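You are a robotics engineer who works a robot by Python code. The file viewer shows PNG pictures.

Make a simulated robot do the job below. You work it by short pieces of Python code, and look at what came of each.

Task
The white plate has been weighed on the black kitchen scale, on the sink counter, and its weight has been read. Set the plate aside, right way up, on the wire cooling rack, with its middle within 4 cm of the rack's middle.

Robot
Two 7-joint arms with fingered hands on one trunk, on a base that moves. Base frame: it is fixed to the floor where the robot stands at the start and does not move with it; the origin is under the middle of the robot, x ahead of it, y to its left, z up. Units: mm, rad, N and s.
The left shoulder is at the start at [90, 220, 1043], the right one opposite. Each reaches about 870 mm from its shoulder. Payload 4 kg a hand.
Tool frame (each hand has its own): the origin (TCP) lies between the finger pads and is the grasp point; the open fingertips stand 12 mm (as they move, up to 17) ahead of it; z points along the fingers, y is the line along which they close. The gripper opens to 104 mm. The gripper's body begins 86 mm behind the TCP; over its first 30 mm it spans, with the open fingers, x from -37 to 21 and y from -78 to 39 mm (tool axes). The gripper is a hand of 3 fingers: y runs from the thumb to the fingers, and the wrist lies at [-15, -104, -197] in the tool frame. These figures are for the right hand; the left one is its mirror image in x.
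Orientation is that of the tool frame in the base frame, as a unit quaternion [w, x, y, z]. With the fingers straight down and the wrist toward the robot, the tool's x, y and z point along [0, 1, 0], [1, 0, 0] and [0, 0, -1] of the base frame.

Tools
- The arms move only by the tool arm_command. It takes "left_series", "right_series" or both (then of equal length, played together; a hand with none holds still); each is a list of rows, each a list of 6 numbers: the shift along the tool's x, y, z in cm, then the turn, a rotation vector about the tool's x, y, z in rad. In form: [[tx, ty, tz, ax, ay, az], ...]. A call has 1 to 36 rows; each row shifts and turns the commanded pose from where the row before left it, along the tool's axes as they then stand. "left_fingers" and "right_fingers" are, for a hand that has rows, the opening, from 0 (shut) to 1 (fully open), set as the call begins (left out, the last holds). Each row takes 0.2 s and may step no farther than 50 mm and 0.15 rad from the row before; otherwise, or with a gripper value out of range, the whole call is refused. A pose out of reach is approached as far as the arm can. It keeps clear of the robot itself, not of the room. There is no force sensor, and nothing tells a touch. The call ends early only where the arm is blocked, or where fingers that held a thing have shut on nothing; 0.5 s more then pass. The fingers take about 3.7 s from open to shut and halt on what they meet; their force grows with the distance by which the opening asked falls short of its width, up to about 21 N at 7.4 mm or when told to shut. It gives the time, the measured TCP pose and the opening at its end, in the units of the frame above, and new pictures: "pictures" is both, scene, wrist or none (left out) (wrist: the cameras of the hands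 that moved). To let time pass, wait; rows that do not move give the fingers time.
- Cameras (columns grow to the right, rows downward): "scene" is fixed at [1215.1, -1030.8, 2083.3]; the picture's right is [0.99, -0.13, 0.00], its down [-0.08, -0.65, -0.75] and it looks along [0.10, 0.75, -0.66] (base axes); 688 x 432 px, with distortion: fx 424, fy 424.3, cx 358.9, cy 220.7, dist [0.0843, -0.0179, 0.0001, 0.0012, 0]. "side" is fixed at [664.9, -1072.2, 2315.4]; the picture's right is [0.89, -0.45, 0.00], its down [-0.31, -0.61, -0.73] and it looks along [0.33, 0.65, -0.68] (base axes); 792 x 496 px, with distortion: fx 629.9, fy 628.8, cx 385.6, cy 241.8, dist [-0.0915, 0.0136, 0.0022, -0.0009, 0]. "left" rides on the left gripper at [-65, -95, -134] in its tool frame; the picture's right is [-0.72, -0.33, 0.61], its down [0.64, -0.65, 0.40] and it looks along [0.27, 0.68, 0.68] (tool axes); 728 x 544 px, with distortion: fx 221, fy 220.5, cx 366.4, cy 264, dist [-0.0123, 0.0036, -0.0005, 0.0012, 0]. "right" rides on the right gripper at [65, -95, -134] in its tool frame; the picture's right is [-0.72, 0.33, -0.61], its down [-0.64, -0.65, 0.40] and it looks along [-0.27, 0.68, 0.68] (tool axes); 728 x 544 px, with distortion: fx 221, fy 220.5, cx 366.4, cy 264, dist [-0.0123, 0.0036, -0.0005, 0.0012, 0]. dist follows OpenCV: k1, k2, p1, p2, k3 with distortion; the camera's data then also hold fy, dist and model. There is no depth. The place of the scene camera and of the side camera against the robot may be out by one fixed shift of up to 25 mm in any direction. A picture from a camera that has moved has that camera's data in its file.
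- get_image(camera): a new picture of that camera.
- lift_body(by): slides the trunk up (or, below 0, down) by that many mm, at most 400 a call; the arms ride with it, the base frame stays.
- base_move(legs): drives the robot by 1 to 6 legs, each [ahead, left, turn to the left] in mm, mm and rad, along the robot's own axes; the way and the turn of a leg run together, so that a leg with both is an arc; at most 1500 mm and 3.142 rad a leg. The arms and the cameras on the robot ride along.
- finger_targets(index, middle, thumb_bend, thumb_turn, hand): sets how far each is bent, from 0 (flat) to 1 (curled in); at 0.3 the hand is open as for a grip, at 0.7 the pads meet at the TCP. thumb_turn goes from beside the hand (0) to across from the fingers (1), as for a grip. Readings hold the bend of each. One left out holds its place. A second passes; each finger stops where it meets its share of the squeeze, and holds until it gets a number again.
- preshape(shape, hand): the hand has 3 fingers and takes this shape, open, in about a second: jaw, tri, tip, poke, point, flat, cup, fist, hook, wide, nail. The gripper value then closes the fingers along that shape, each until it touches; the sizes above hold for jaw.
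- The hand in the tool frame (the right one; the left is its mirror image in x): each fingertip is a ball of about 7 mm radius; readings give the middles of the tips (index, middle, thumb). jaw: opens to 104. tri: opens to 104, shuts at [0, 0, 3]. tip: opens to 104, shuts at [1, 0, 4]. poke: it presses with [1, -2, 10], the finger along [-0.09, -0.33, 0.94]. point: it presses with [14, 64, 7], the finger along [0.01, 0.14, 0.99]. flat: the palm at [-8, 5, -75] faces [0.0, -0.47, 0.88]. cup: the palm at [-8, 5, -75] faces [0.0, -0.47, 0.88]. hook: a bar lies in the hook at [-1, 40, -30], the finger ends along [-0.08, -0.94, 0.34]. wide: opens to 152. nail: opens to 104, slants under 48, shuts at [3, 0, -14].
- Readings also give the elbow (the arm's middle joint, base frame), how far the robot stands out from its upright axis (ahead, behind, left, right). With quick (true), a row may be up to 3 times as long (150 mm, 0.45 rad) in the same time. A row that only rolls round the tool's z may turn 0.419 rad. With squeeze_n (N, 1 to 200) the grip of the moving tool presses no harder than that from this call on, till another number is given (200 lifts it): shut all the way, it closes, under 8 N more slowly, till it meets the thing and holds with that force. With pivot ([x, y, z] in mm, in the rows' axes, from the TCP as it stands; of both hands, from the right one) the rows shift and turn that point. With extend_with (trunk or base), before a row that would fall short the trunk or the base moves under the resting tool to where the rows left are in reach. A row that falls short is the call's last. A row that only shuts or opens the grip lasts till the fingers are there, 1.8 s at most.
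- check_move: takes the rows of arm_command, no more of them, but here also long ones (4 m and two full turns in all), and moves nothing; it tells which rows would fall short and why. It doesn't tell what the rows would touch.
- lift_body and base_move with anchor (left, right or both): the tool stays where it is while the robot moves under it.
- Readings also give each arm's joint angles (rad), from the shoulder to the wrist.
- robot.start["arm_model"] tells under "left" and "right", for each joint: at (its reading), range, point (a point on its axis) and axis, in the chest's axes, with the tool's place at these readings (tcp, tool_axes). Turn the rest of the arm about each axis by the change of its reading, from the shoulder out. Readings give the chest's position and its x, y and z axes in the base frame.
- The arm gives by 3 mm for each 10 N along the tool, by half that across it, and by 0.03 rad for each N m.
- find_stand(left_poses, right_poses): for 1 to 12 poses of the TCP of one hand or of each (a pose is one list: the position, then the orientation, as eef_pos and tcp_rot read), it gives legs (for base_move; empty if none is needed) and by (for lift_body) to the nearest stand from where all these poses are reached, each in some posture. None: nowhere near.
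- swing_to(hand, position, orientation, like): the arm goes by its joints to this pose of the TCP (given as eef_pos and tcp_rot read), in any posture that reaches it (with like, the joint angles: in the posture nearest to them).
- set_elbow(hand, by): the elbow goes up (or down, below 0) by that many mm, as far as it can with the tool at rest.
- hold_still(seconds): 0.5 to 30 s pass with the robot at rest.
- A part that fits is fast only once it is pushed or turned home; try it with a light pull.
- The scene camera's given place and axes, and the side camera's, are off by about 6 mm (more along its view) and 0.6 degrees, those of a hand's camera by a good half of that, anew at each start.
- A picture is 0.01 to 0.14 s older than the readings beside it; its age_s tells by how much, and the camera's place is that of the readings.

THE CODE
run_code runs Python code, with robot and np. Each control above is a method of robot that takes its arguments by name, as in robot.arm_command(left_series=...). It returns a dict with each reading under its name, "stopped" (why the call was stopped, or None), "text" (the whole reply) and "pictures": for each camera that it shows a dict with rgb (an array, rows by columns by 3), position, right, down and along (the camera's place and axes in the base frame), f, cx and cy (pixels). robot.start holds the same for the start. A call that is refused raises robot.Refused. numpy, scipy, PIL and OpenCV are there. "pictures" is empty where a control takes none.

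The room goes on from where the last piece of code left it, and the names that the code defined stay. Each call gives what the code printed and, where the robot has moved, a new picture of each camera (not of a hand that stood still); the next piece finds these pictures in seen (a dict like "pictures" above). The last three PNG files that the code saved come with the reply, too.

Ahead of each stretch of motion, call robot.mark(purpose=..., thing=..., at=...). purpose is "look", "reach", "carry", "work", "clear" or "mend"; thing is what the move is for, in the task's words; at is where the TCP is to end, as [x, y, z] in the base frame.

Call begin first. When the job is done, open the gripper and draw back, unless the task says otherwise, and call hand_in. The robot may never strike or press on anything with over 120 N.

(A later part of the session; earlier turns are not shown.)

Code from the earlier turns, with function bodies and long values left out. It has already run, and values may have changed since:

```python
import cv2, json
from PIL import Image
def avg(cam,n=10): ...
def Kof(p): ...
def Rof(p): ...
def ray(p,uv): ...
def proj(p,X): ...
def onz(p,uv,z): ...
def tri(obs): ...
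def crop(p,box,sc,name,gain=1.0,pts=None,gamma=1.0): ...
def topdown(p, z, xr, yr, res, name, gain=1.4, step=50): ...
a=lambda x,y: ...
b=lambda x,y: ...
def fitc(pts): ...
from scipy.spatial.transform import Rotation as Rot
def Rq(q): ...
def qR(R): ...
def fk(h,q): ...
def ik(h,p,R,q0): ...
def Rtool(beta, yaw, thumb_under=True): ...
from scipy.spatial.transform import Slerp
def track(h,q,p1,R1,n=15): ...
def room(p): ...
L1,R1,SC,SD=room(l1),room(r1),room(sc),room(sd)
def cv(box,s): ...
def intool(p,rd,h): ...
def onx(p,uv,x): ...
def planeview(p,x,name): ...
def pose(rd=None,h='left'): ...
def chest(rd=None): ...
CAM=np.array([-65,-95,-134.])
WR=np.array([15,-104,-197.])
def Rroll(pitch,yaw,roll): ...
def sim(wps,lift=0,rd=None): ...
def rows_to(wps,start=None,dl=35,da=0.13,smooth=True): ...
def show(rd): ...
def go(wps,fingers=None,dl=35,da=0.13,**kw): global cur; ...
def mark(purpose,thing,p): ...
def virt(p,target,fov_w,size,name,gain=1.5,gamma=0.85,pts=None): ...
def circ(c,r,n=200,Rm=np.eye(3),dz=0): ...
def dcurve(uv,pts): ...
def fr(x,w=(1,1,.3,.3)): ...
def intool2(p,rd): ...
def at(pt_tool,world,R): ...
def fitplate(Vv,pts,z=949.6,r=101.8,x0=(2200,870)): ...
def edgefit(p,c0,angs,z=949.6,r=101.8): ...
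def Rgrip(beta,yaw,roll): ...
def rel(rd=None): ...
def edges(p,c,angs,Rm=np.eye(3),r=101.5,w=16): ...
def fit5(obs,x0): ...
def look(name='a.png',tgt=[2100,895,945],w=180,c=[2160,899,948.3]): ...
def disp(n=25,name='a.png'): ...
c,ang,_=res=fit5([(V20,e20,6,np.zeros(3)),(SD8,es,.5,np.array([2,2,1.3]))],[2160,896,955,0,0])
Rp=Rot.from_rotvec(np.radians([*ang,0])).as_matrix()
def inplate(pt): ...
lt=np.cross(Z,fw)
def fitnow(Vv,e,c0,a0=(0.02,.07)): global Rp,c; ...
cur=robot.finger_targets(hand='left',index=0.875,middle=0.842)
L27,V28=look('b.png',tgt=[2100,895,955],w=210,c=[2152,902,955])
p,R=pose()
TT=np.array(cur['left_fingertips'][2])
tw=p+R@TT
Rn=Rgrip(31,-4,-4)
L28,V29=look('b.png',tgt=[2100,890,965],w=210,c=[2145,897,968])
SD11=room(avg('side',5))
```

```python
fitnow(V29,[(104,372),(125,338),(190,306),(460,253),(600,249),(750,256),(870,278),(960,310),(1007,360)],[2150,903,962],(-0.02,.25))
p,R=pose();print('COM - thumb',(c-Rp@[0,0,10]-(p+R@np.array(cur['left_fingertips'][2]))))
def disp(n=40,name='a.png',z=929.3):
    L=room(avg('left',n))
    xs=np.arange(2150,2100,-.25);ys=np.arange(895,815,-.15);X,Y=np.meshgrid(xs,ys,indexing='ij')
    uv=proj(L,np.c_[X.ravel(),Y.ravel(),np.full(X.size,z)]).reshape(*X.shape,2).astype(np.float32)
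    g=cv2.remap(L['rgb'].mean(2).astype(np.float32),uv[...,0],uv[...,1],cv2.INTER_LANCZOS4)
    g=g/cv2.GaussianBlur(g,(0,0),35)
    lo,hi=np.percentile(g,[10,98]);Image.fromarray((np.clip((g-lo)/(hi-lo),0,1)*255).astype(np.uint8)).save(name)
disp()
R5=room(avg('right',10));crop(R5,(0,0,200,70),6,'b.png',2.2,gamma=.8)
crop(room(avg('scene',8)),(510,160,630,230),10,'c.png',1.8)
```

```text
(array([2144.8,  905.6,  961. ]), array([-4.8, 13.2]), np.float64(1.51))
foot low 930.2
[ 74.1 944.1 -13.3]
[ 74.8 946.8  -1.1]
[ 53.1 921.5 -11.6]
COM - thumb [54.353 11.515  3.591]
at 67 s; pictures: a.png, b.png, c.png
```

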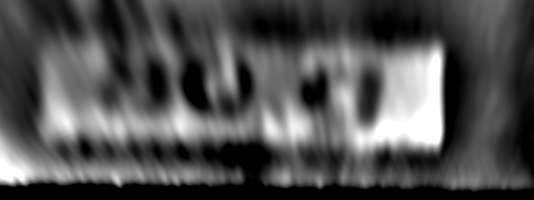

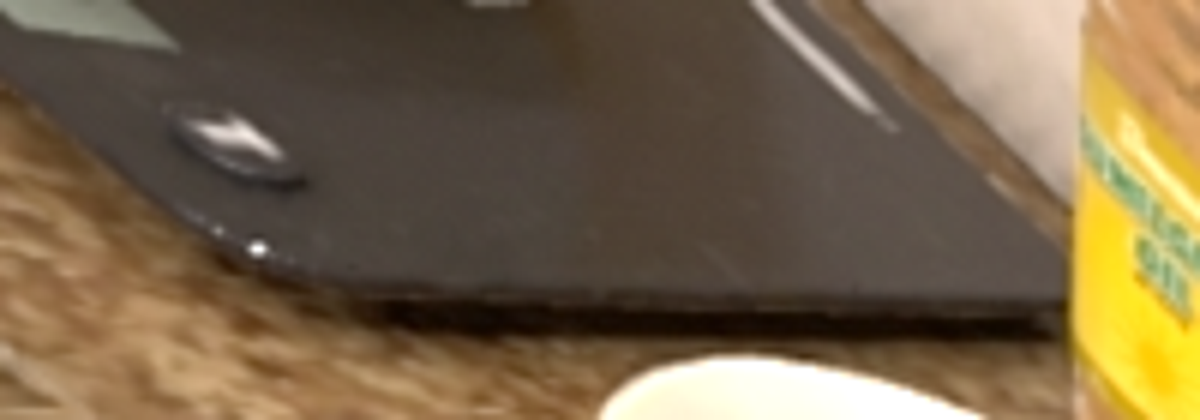

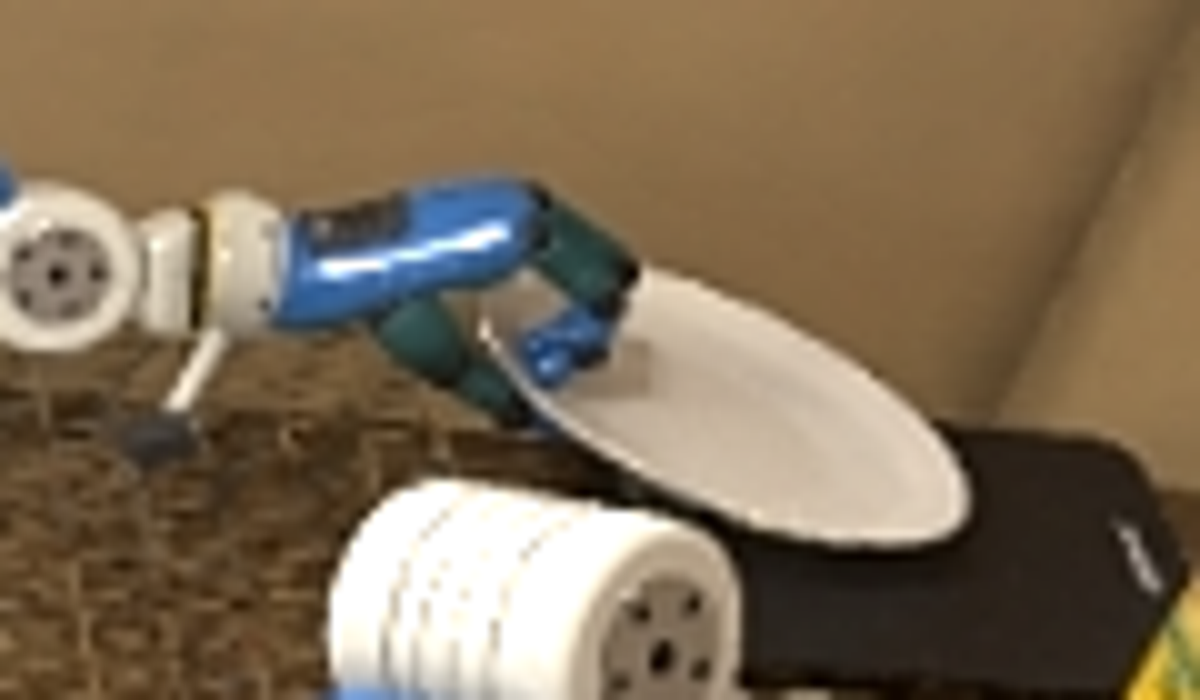

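```python
p,R=pose();TT=np.array(cur['left_fingertips'][2]);tw=p+R@TT
Rn=Rgrip(22,-8,1)
go([(at(TT,tw+[0,-6,12],Rgrip(28,-5,-2)),Rgrip(28,-5,-2),5),(at(TT,tw+[-8,-20,37],Rn),Rn,8)],da=0.04);rel()
L29,V30=look('b.png',tgt=[2100,875,985],w=250,c=[2137,882,1005]);rd29=cur
disp(15)
crop(room(avg('scene',8)),(510,150,630,230),10,'c.png',1.8)
```

```text
7 rows
stopped None t 69.1 tcp [2086.3  871.4 1012.4] z [ 0.92  -0.122 -0.373] y [ 0.367 -0.069  0.928]
gap 17.5 bend [0.83, 0.85, 0.41, 1.0] tips [[-6.4, -12.4, -21.1], [10.3, -13.9, -26.9], [-1.0, -32.7, 4.3]]
tips room [[2061.5, 868.5, 1008.6], [2057.9, 885.8, 1009.7], [2078.2, 872.1, 980.4]]
q [1.182, 1.574, -1.41, 1.667, 2.032, 0.599, -0.323] elbow [1566.  983. 1082.] chest [1367.  468. 1021.]
r,lat,z [[95.4, -39.4, 1008.6], [101.1, -22.7, 1009.7], [79.3, -33.8, 980.4]]
at 69 s; pictures: scene, left, side, b.png, a.png, c.png
```

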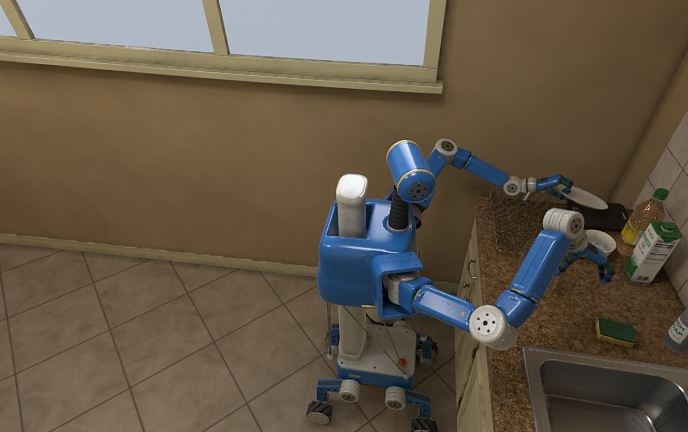

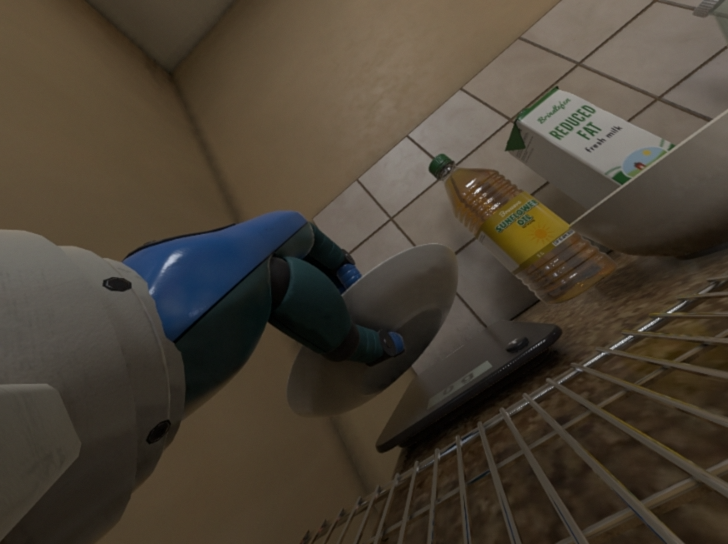

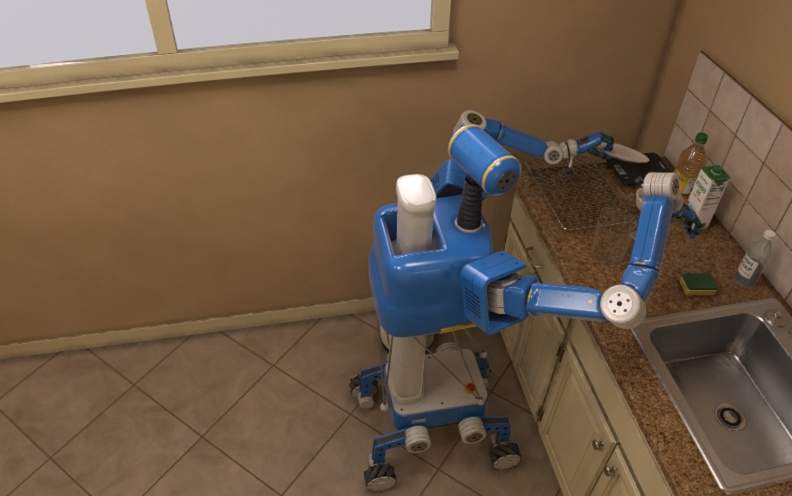

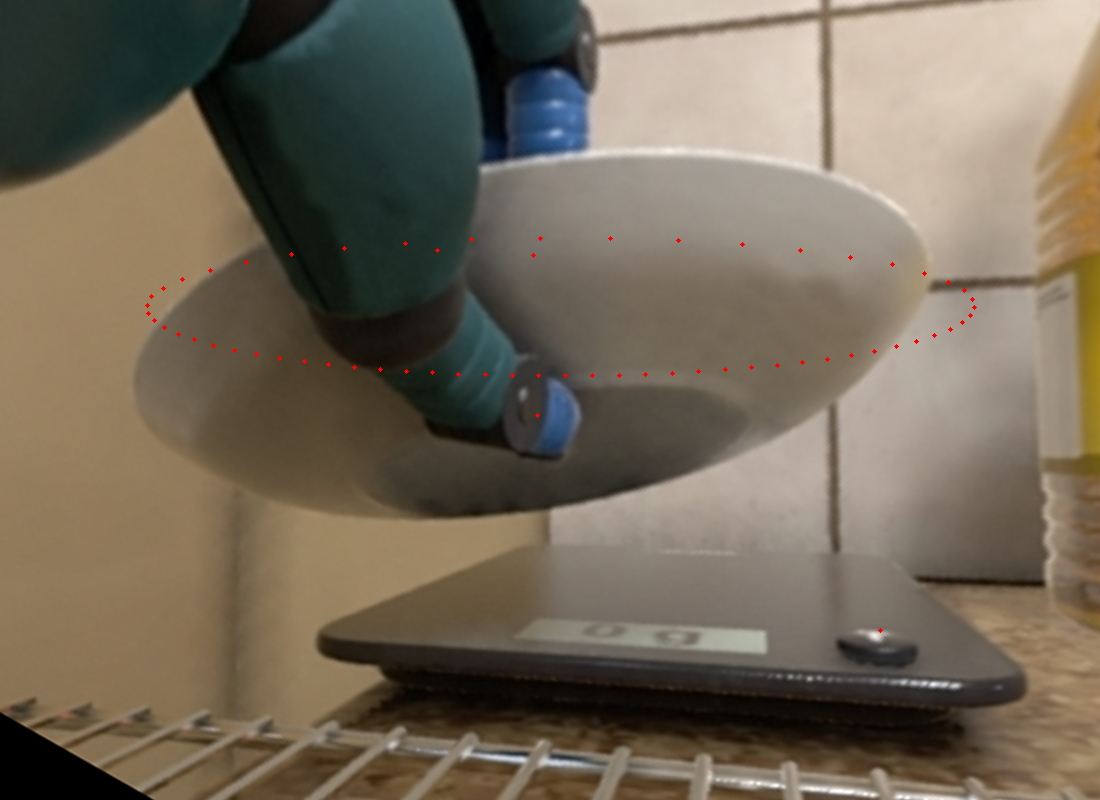

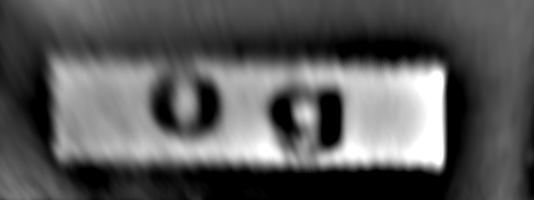

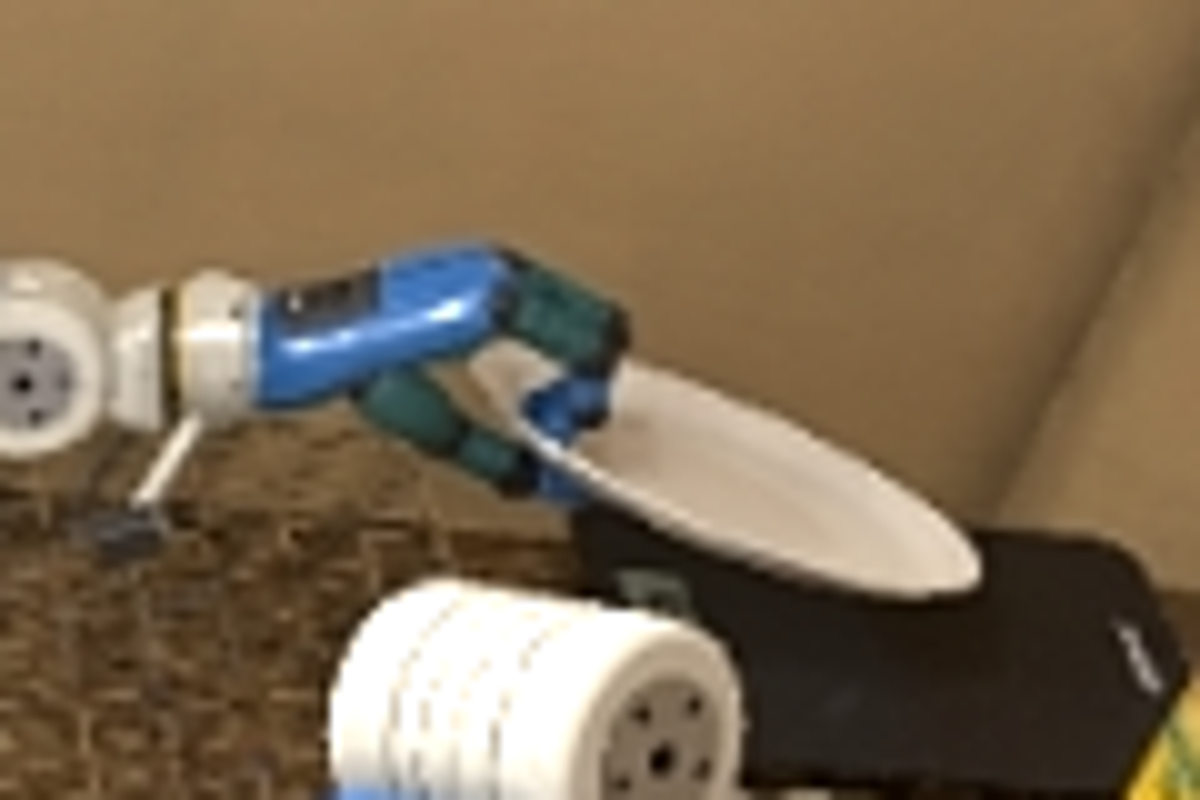

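```python
fitnow(V30,[(134,382),(150,335),(200,280),(260,243),(490,166),(600,151),(700,150),(800,165),(880,197),(920,235),(932,270)],[2135,882,995],(-0.2,.22))
p,R=pose();CT=R.T@(c-p);RPT=R.T@Rp;print('centre in tool',CT,'normal',RPT[:,2])
PROF=[(47,-20),(60,-16.8),(75,-13.5),(90,-6),(101,-1.5)]
def lowest(cc,Rm): 
    X=np.vstack([circ(cc,r_,Rm=Rm,dz=d_) for r_,d_ in PROF]);return X[X[:,2].argmin()]
print(lowest(c,Rp))
def hold_at(xy,zlow,Rh):
    cc=np.array([*xy,0.]);cc[2]=zlow-lowest(cc,Rh@RPT)[2];return cc-Rh@CT
Ra=Rgrip(21,-16,6);Rb=Rgrip(25,-26,7)
W=[(hold_at([2030,825],968,Ra),Ra),(hold_at([1932,777],945,Rb),Rb)]
for w in W: print(w[0],(w[1]@RPT)[:,2],w[1]@WR+w[0],w[1]@CAM+w[0],w[1]@np.array(cur['left_fingertips'][2])+w[0])
Rc=Rgrip(46,-28,0)
W2=W+[(at([0,-28,3],[1877,785,937],Rc),Rc),(at([0,-28,3],[1820,810,937],Rc),Rc),(at([0,-28,3],[1790,825,1020],Rgrip(55,-30,0)),Rgrip(55,-30,0))]
sim(W2)
print(robot.check_move(left_series=rows_to(W2,dl=25))['text'])
```

```text
(array([2135.3,  886.7,  989.8]), array([-12.1,  13.6]), np.float64(1.23))
foot low 956.1
[ 78.3 945.2 -14.7]
[ 79.9 949.   -2.2]
[ 54.1 923.  -11.6]
centre in tool [21.553 -4.072 51.585] normal [ 0.256  0.953 -0.165]
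[2185.603  931.     953.546]
[1978.427  815.89  1019.446] [0.226 0.095 0.97 ] [1771.958  897.221  994.829] [1808.536  804.432  972.418] [1971.706  820.358  987.451]
[1880.81   776.172 1002.662] [0.292 0.009 0.956] [1691.067  893.52   993.884] [1709.261  796.884  965.947] [1873.238  783.218  971.328]
[ 1.13  1.83 -1.42  2.05  1.88  0.68 -0.29] 0.0 elb [1491.  999. 1114.] wr [1772.  897.  994.] cam [1809.  804.  972.]
[ 1.07  2.07 -1.46  2.3   1.58  0.71 -0.05] 0.0 elb [1424.  990. 1144.] wr [1691.  894.  994.] cam [1709.  797.  966.]
[ 1.1   2.05 -1.36  2.26  1.56  0.23  0.18] 0.0 elb [1431.  991. 1144.] wr [1713.  889. 1028.] cam [1720.  795.  989.]
[ 0.99  2.26 -1.38  2.35  1.25  0.39  0.47] 0.0 elb [1375.  968. 1175.] wr [1656.  914. 1028.] cam [1663.  820.  989.]
[ 0.67  2.57 -0.92  2.26  0.79  0.53  1.27] 0.0 elb [1345.  895. 1254.] wr [1644.  927. 1140.] cam [1642.  835. 1094.]
every row is in reach
left fingertips at the last pose, as now bent (base frame): [[1946.0, 274.0, 1049.0], [1954.0, 288.0, 1053.0], [1948.0, 279.0, 1017.0]]
at 69 s; pictures: scene, side
```

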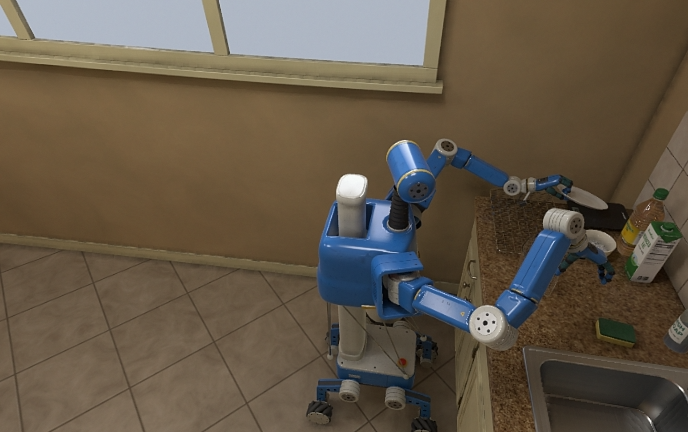

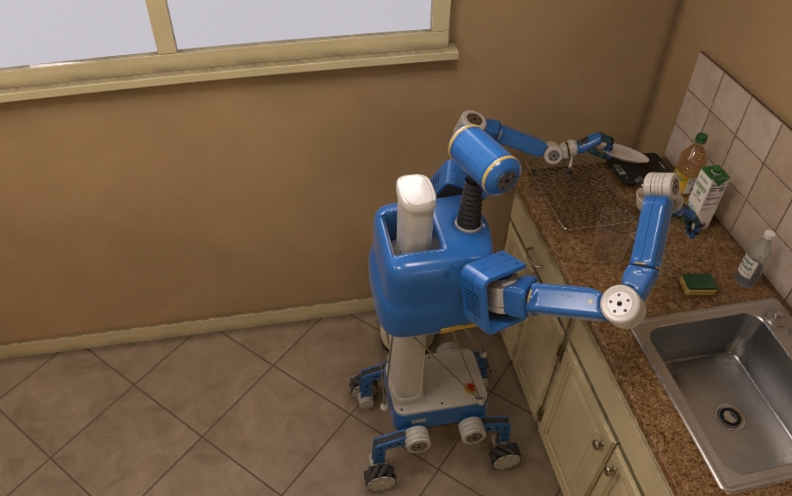

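```python
mark("carry","white plate",[1890,780,960])
p,R=pose()
W=[(p+(W[0][0]-p)*0.1+[0,0,1],Slerp([0,1],Rot.from_matrix([R,Ra]))(0.2).as_matrix(),11),(*W[0],24),(hold_at([1945,782],947,Rb),Rb,24),(hold_at([1932,777],943,Rb),Rb,10)]
go(W);rel()
L30=room(avg('left',4));rd30=cur
p,R=pose()
V31=virt(L30,[1900,780,965],250,(1100,800),'b.png',pts=circ(p+R@CT,101.6,60,Rm=R@RPT),gain=1.8)
crop(room(avg('scene',4)),(460,160,600,270),8,'c.png',1.8)
```

```text
11 rows
stopped None t 72.4 tcp [1880.   773.8 1000.3] z [ 0.825 -0.374 -0.424] y [ 0.329 -0.292  0.898]
gap 18.0 bend [0.83, 0.85, 0.41, 1.0] tips [[-6.4, -12.4, -21.1], [10.3, -13.9, -26.9], [-1.8, -32.4, 3.9]]
tips room [[1855.6, 779.7, 997.3], [1858.0, 797.0, 1000.4], [1871.8, 780.2, 969.3]]
q [1.009, 2.07, -1.41, 2.304, 1.588, 0.714, -0.052] elbow [1421.  986. 1147.] chest [1366.  468. 1022.]
r,lat,z [[288.9, -152.7, 997.3], [288.7, -135.2, 1000.4], [273.0, -150.2, 969.3]]
at 72 s; pictures: scene, left, side, b.png, c.png
```

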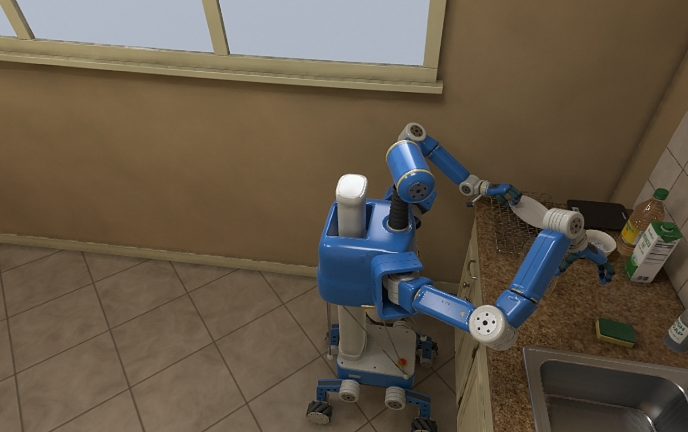

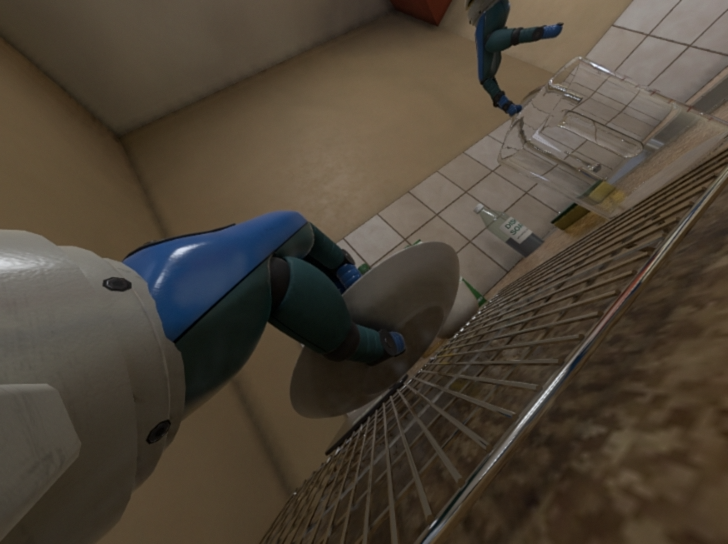

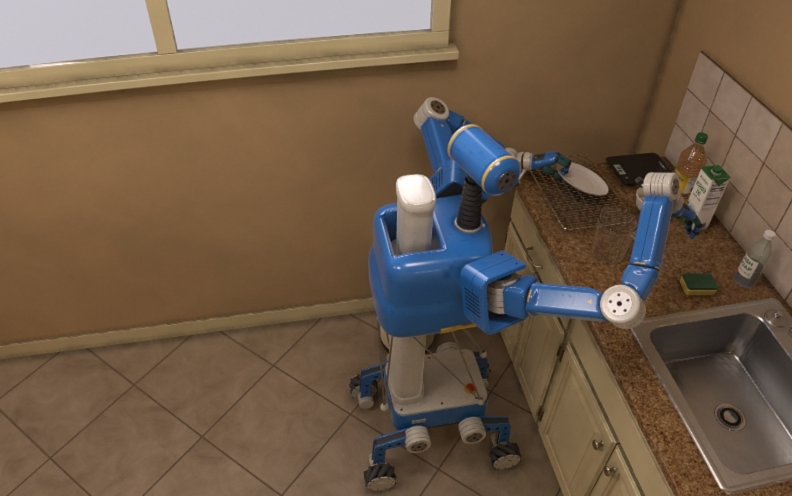

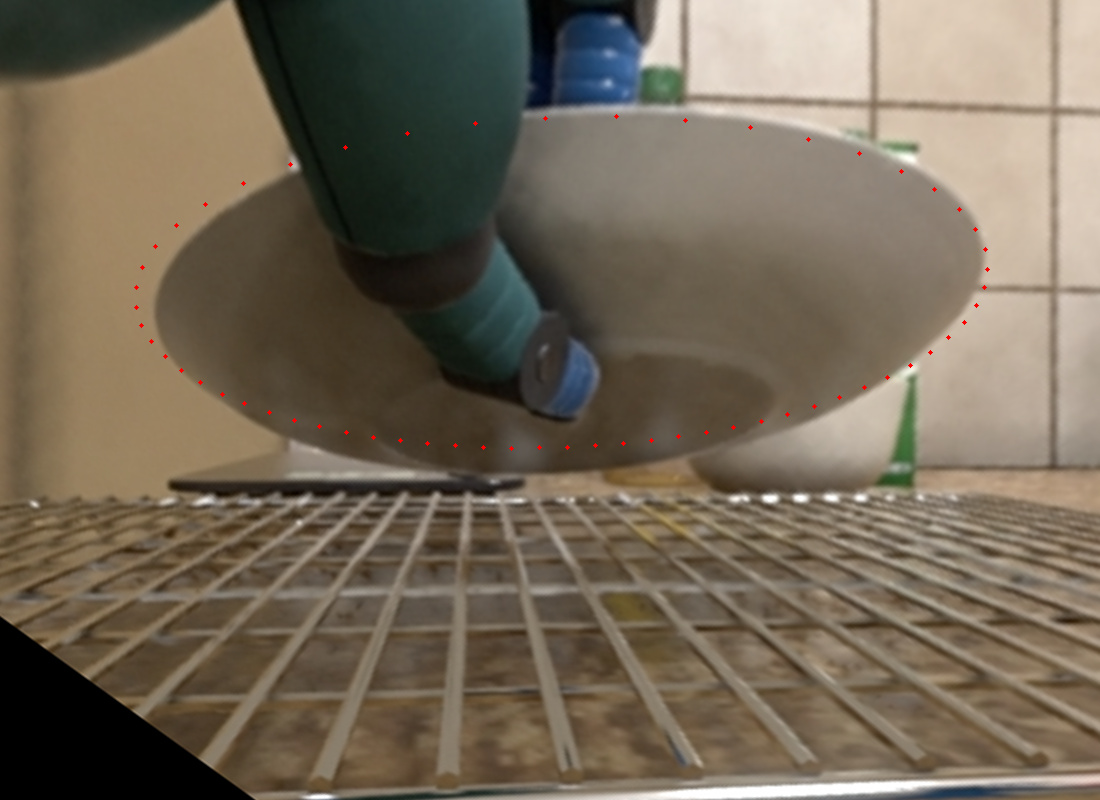

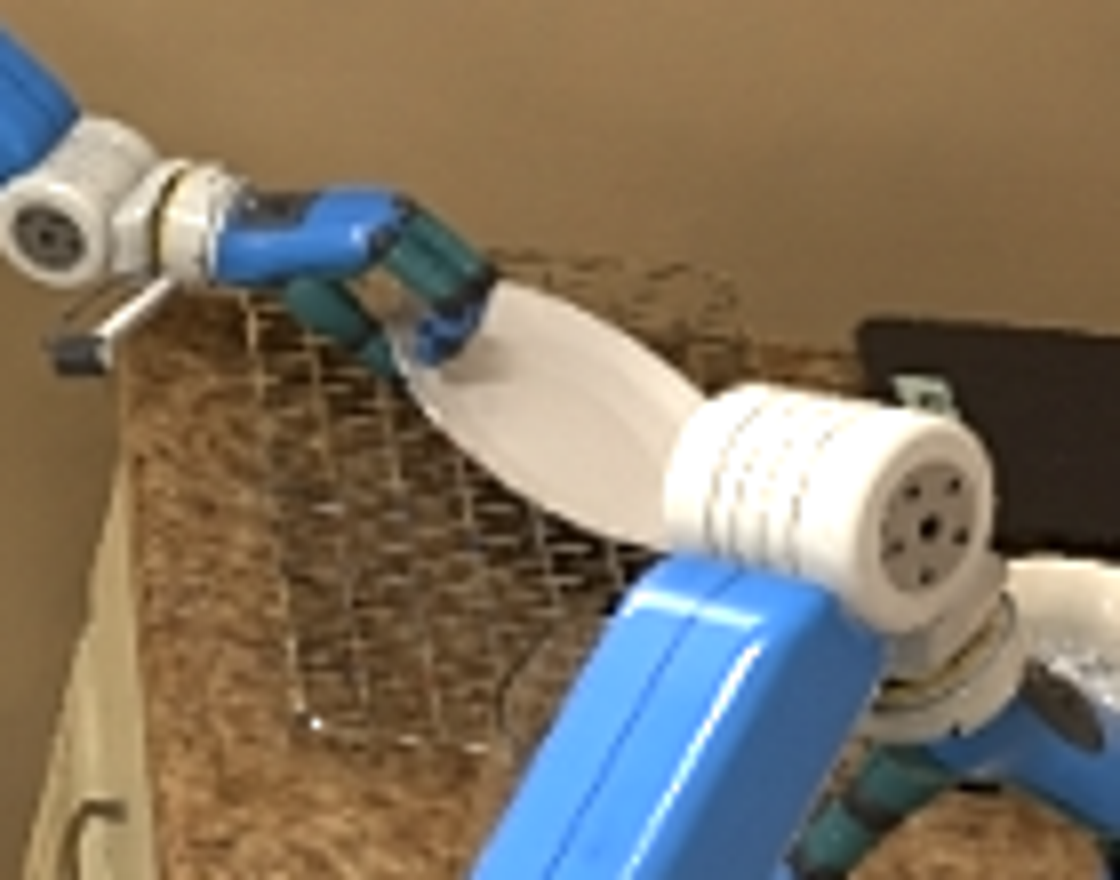

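```python
p,R=pose()
TT=np.array([0,-29.5,3.5])
Rc=Rgrip(37,-27,3)
e=at(TT,[1873,783,939],Rc)
mark("carry","white plate",e)
go([(p+[0,1,-13],R,4.5),(e,Rc,4.5)],da=0.04)
mark("clear","white plate",[1790,825,1020])
cur=robot.arm_command(left_series=[[0]*6]*5,left_fingers=0.42);show(cur)
L31=room(avg('left',4));rd31=cur
V32=virt(L31,[1890,780,950],230,(1100,800),'b.png',gain=1.8)
SD12=room(avg('side',4));crop(SD12,(510,130,650,240),8,'c.png',1.8)
```

```text
9 rows
stopped None t 74.5 tcp [1886.   775.6  966.4] z [ 0.715 -0.349 -0.605] y [ 0.515 -0.321  0.795]
gap 14.9 bend [0.83, 0.84, 0.43, 1.0] tips [[-6.2, -14.1, -22.8], [8.9, -12.8, -24.9], [0.0, -25.3, 3.8]]
tips room [[1859.5, 782.6, 968.7], [1865.8, 796.2, 971.7], [1875.6, 782.4, 944.0]]
q [1.005, 2.061, -1.365, 2.288, 1.602, 0.478, 0.035] elbow [1424.  988. 1147.] chest [1366.  468. 1022.]
stopped None t 76.1 tcp [1886.9  775.5  965.5] z [ 0.718 -0.35  -0.601] y [ 0.512 -0.319  0.797]
gap 40.4 bend [0.71, 0.7, 0.55, 1.0] tips [[-5.1, 12.5, -1.7], [11.8, 13.7, -3.9], [-0.8, -33.5, 2.7]]
tips room [[1889.7, 767.6, 976.2], [1896.7, 782.8, 979.4], [1871.3, 784.5, 937.1]]
q [1.004, 2.058, -1.367, 2.286, 1.606, 0.482, 0.028] elbow [1428.  987. 1147.] chest [1365.  467. 1022.]
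at 76 s; pictures: scene, left, side, b.png, c.png
```

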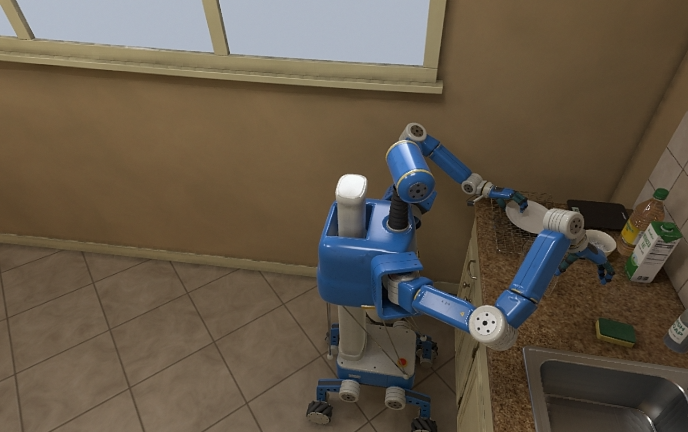

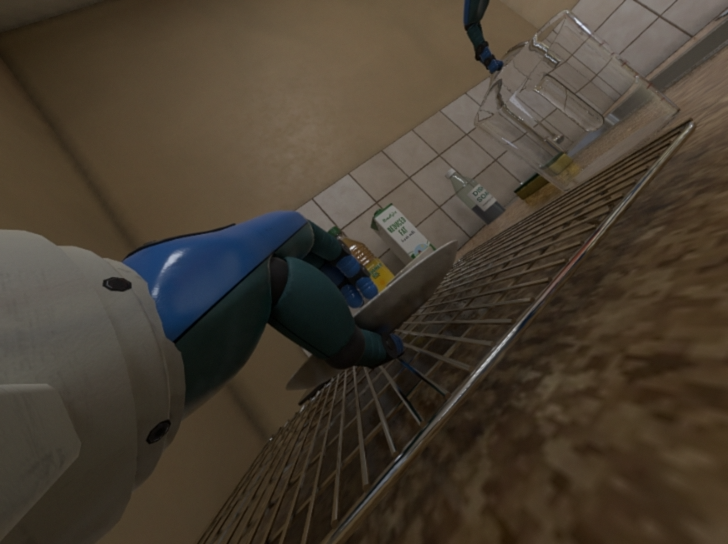

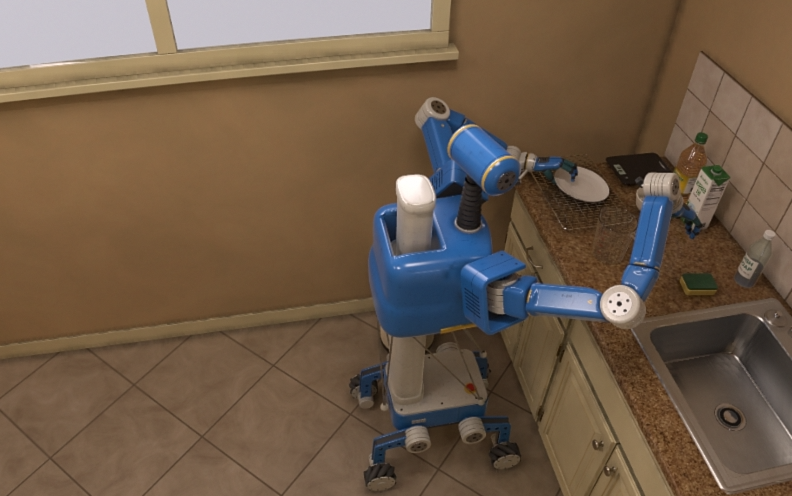

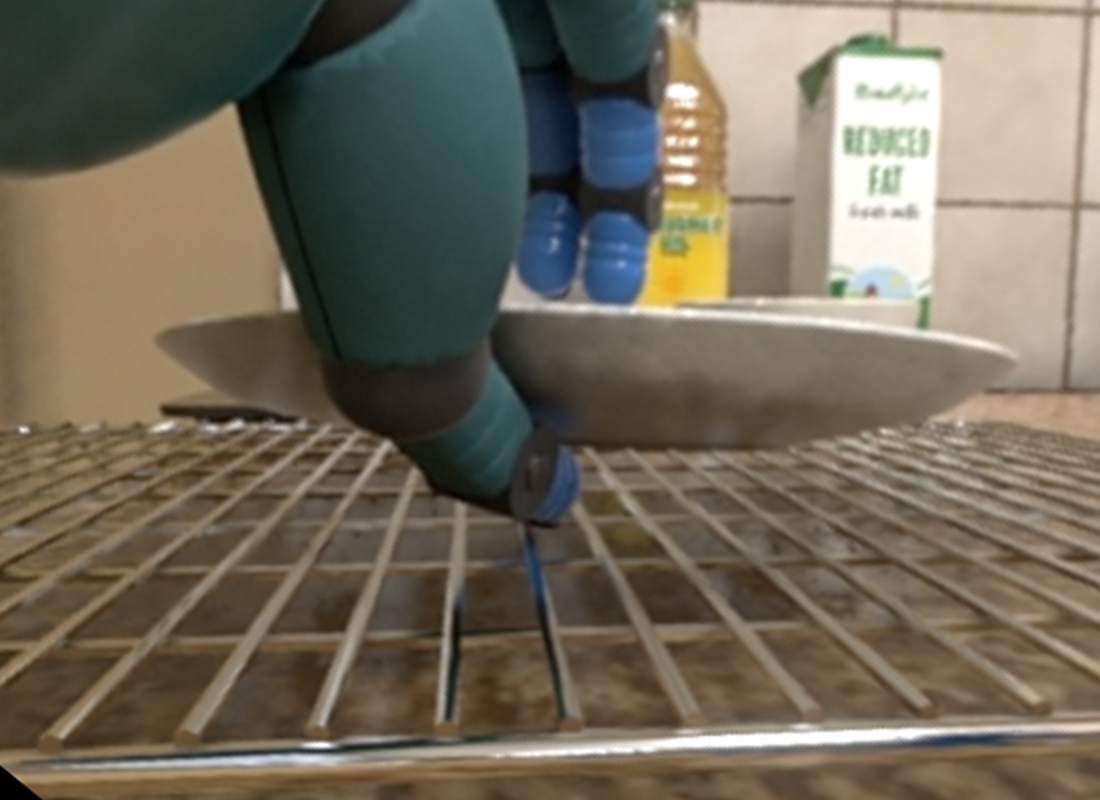

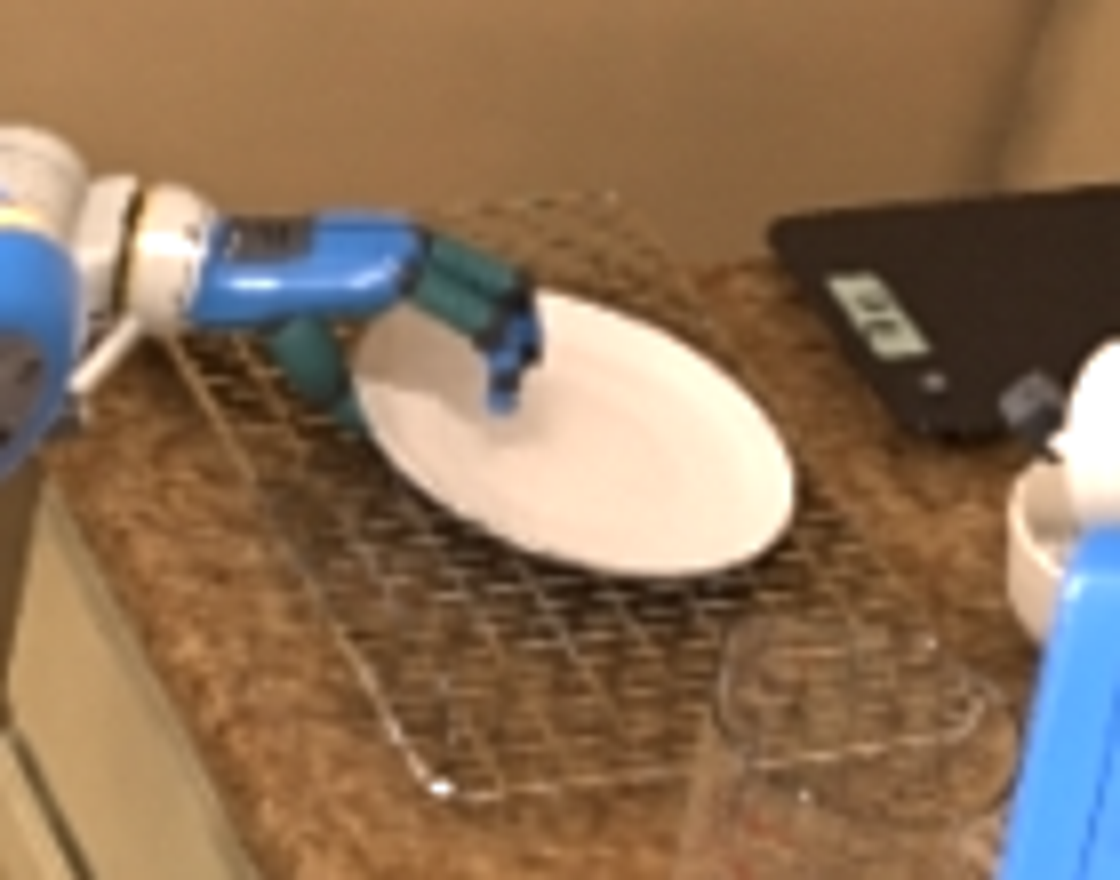

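```python
fitnow(V32,[(156,338),(200,320),(290,310),(520,303),(650,307),(800,316),(900,326),(980,340),(1018,357)],[1927,775,956],(0.02,.14))
p,R=pose();TT=np.array(cur['left_fingertips'][2]);tw=p+R@TT
Rn=Rgrip(45,-27,1)
go([(at(TT,tw+[-24,5,1.0],Rn),Rn)],dl=4,da=0.025)
L32=room(avg('left',4));rd32=cur
V33=virt(L32,[1890,780,950],230,(1100,800),'b.png',gain=1.8)
SD12=room(avg('side',4));crop(SD12,(510,130,650,240),8,'c.png',1.8)
```

```text
(array([1928.9,  773. ,  954.5]), array([1.8, 7.7]), np.float64(1.0))
foot low 928.2
[ 42.  964.8  -6.6]
[ 36.7 968.3  16.7]
[ 55.7 923.   11.2]
6 rows
stopped None t 77.9 tcp [1867.2  781.5  963.8] z [ 0.631 -0.321 -0.706] y [ 0.619 -0.339  0.708]
gap 36.9 bend [0.71, 0.7, 0.53, 1.0] tips [[-5.1, 12.5, -1.7], [11.8, 13.7, -3.9], [0.3, -32.0, 4.5]]
tips room [[1871.5, 773.3, 973.8], [1878.7, 788.5, 976.4], [1850.4, 791.1, 938.0]]
q [1.089, 2.142, -1.393, 2.33, 1.497, 0.302, 0.215] elbow [1404.  980. 1160.] chest [1365.  467. 1025.]
at 79 s; pictures: scene, left, side, b.png, c.png
```

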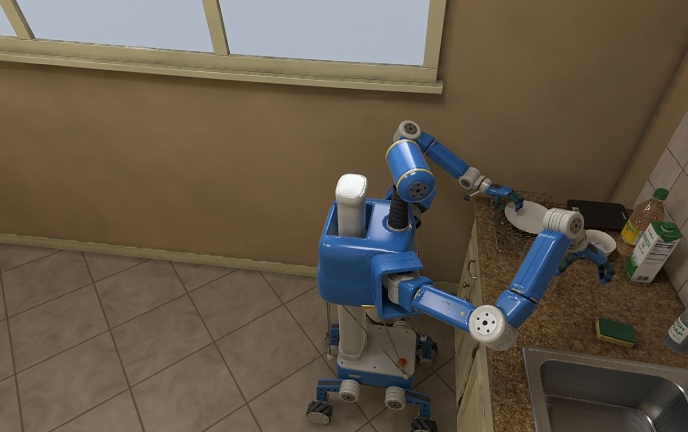

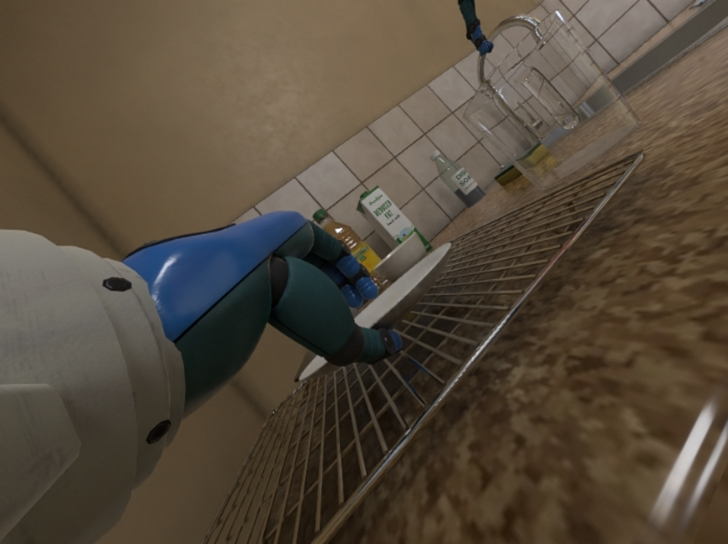

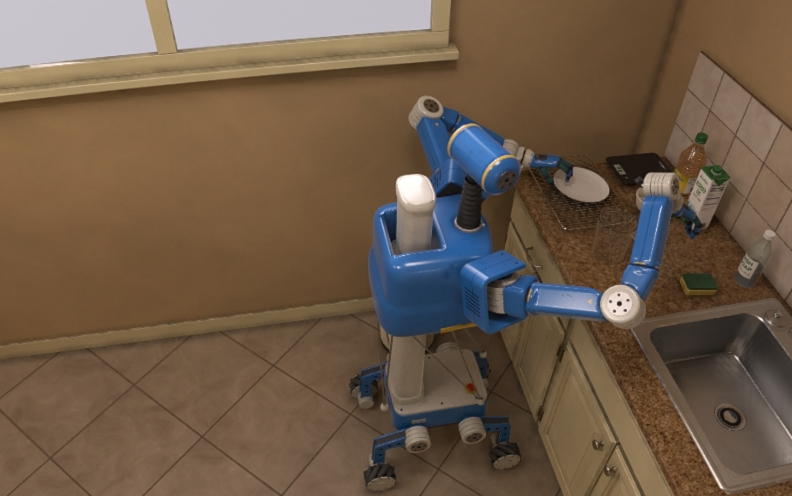

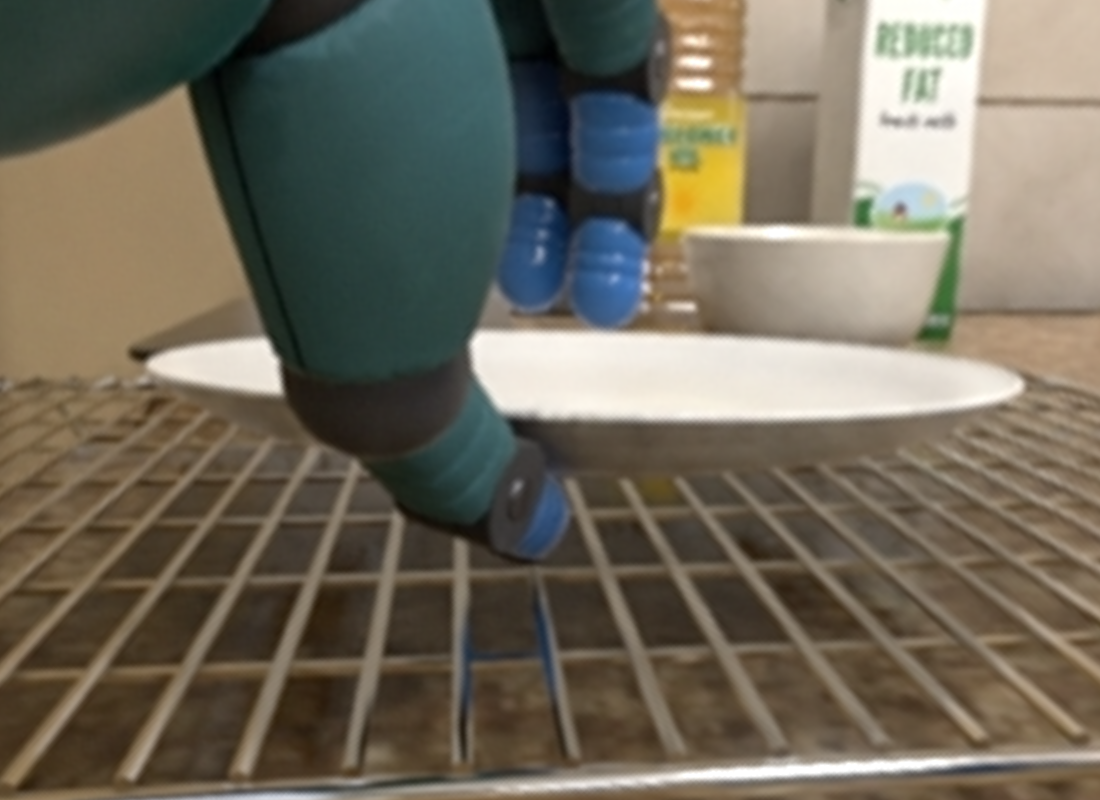

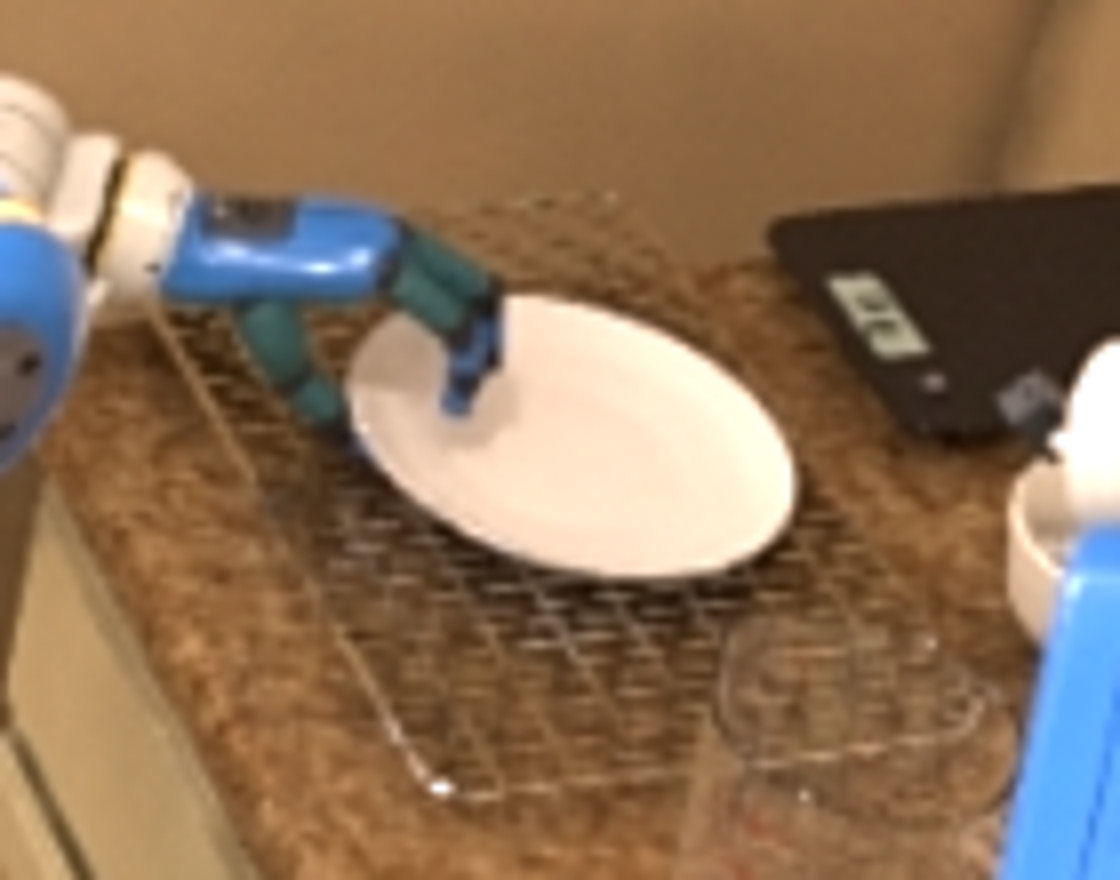

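```python
p,R=pose()
Rn=Rgrip(52,-29,0)
end=p+[-65,18,85]
mark("clear","white plate",end)
print(robot.check_move(left_series=rows_to([(p+[-42,10,0],R),(end,Rn)],dl=20))['text'])
go([(p+[-20,5,0],R,4),(p+[-42,10,1],R,9)])
go([(end,Rn)],fingers=1.0,dl=10)
L33=room(avg('left',5));SD13=room(avg('side',8));SC13=room(avg('scene',8))
print('side',edgefit(SD13,(1928,776),np.arange(-150,110,8),z=949),'left',edgefit(L33,(1926,774),np.arange(-165,-30,6),z=948))
topdown(SD13,940,(1700,2400),(400,1050),0.7,'a.png',1.5)
D=np.abs(SD13['rgb']-SD['rgb']).mean(2);crop(np.dstack([D]*3),(500,110,792,300),4,'b.png',6)
virt(L33,[1921,777,935],420,(1200,800),'c.png',gain=1.7);
```

```text
every row is in reach
left fingertips at the last pose, as now bent (base frame): [[1957.0, 241.0, 1058.0], [1969.0, 251.0, 1060.0], [1939.0, 265.0, 1028.0]]
8 rows
stopped None t 82.0 tcp [1825.   792.1  965.2] z [ 0.631 -0.322 -0.706] y [ 0.621 -0.336  0.708]
gap 42.7 bend [0.54, 0.53, 0.54, 1.0] tips [[-5.9, 28.1, 3.3], [10.9, 28.8, 3.2], [0.0, -29.4, 3.1]]
tips room [[1841.8, 776.4, 982.7], [1850.0, 791.1, 983.5], [1808.7, 801.0, 942.2]]
q [1.019, 2.297, -1.401, 2.403, 1.318, 0.4, 0.387] elbow [1364.  963. 1182.] chest [1365.  467. 1025.]
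9 rows
stopped None t 84.2 tcp [1802.1  797.5 1049.1] z [ 0.534 -0.297 -0.792] y [ 0.692 -0.385  0.611]
gap 102.5 bend [0.31, 0.3, 0.3, 0.97] tips [[-5.7, 57.4, 2.8], [11.1, 58.5, 3.6], [0.6, -59.9, 1.9]]
tips room [[1840.5, 769.6, 1082.0], [1849.9, 783.6, 1082.0], [1762.0, 820.5, 1011.0]]
q [0.815, 2.564, -0.986, 2.339, 0.784, 0.449, 1.269] elbow [1323.  898. 1243.] chest [1365.  466. 1025.]
side (array([1928.543,  775.859,  101.692]), np.float64(0.7282934597973669)) left (array([1930.087,  775.482,  104.123]), np.float64(0.8358057804849615))
at 84 s; pictures: scene, left, side, a.png, b.png, c.png
```

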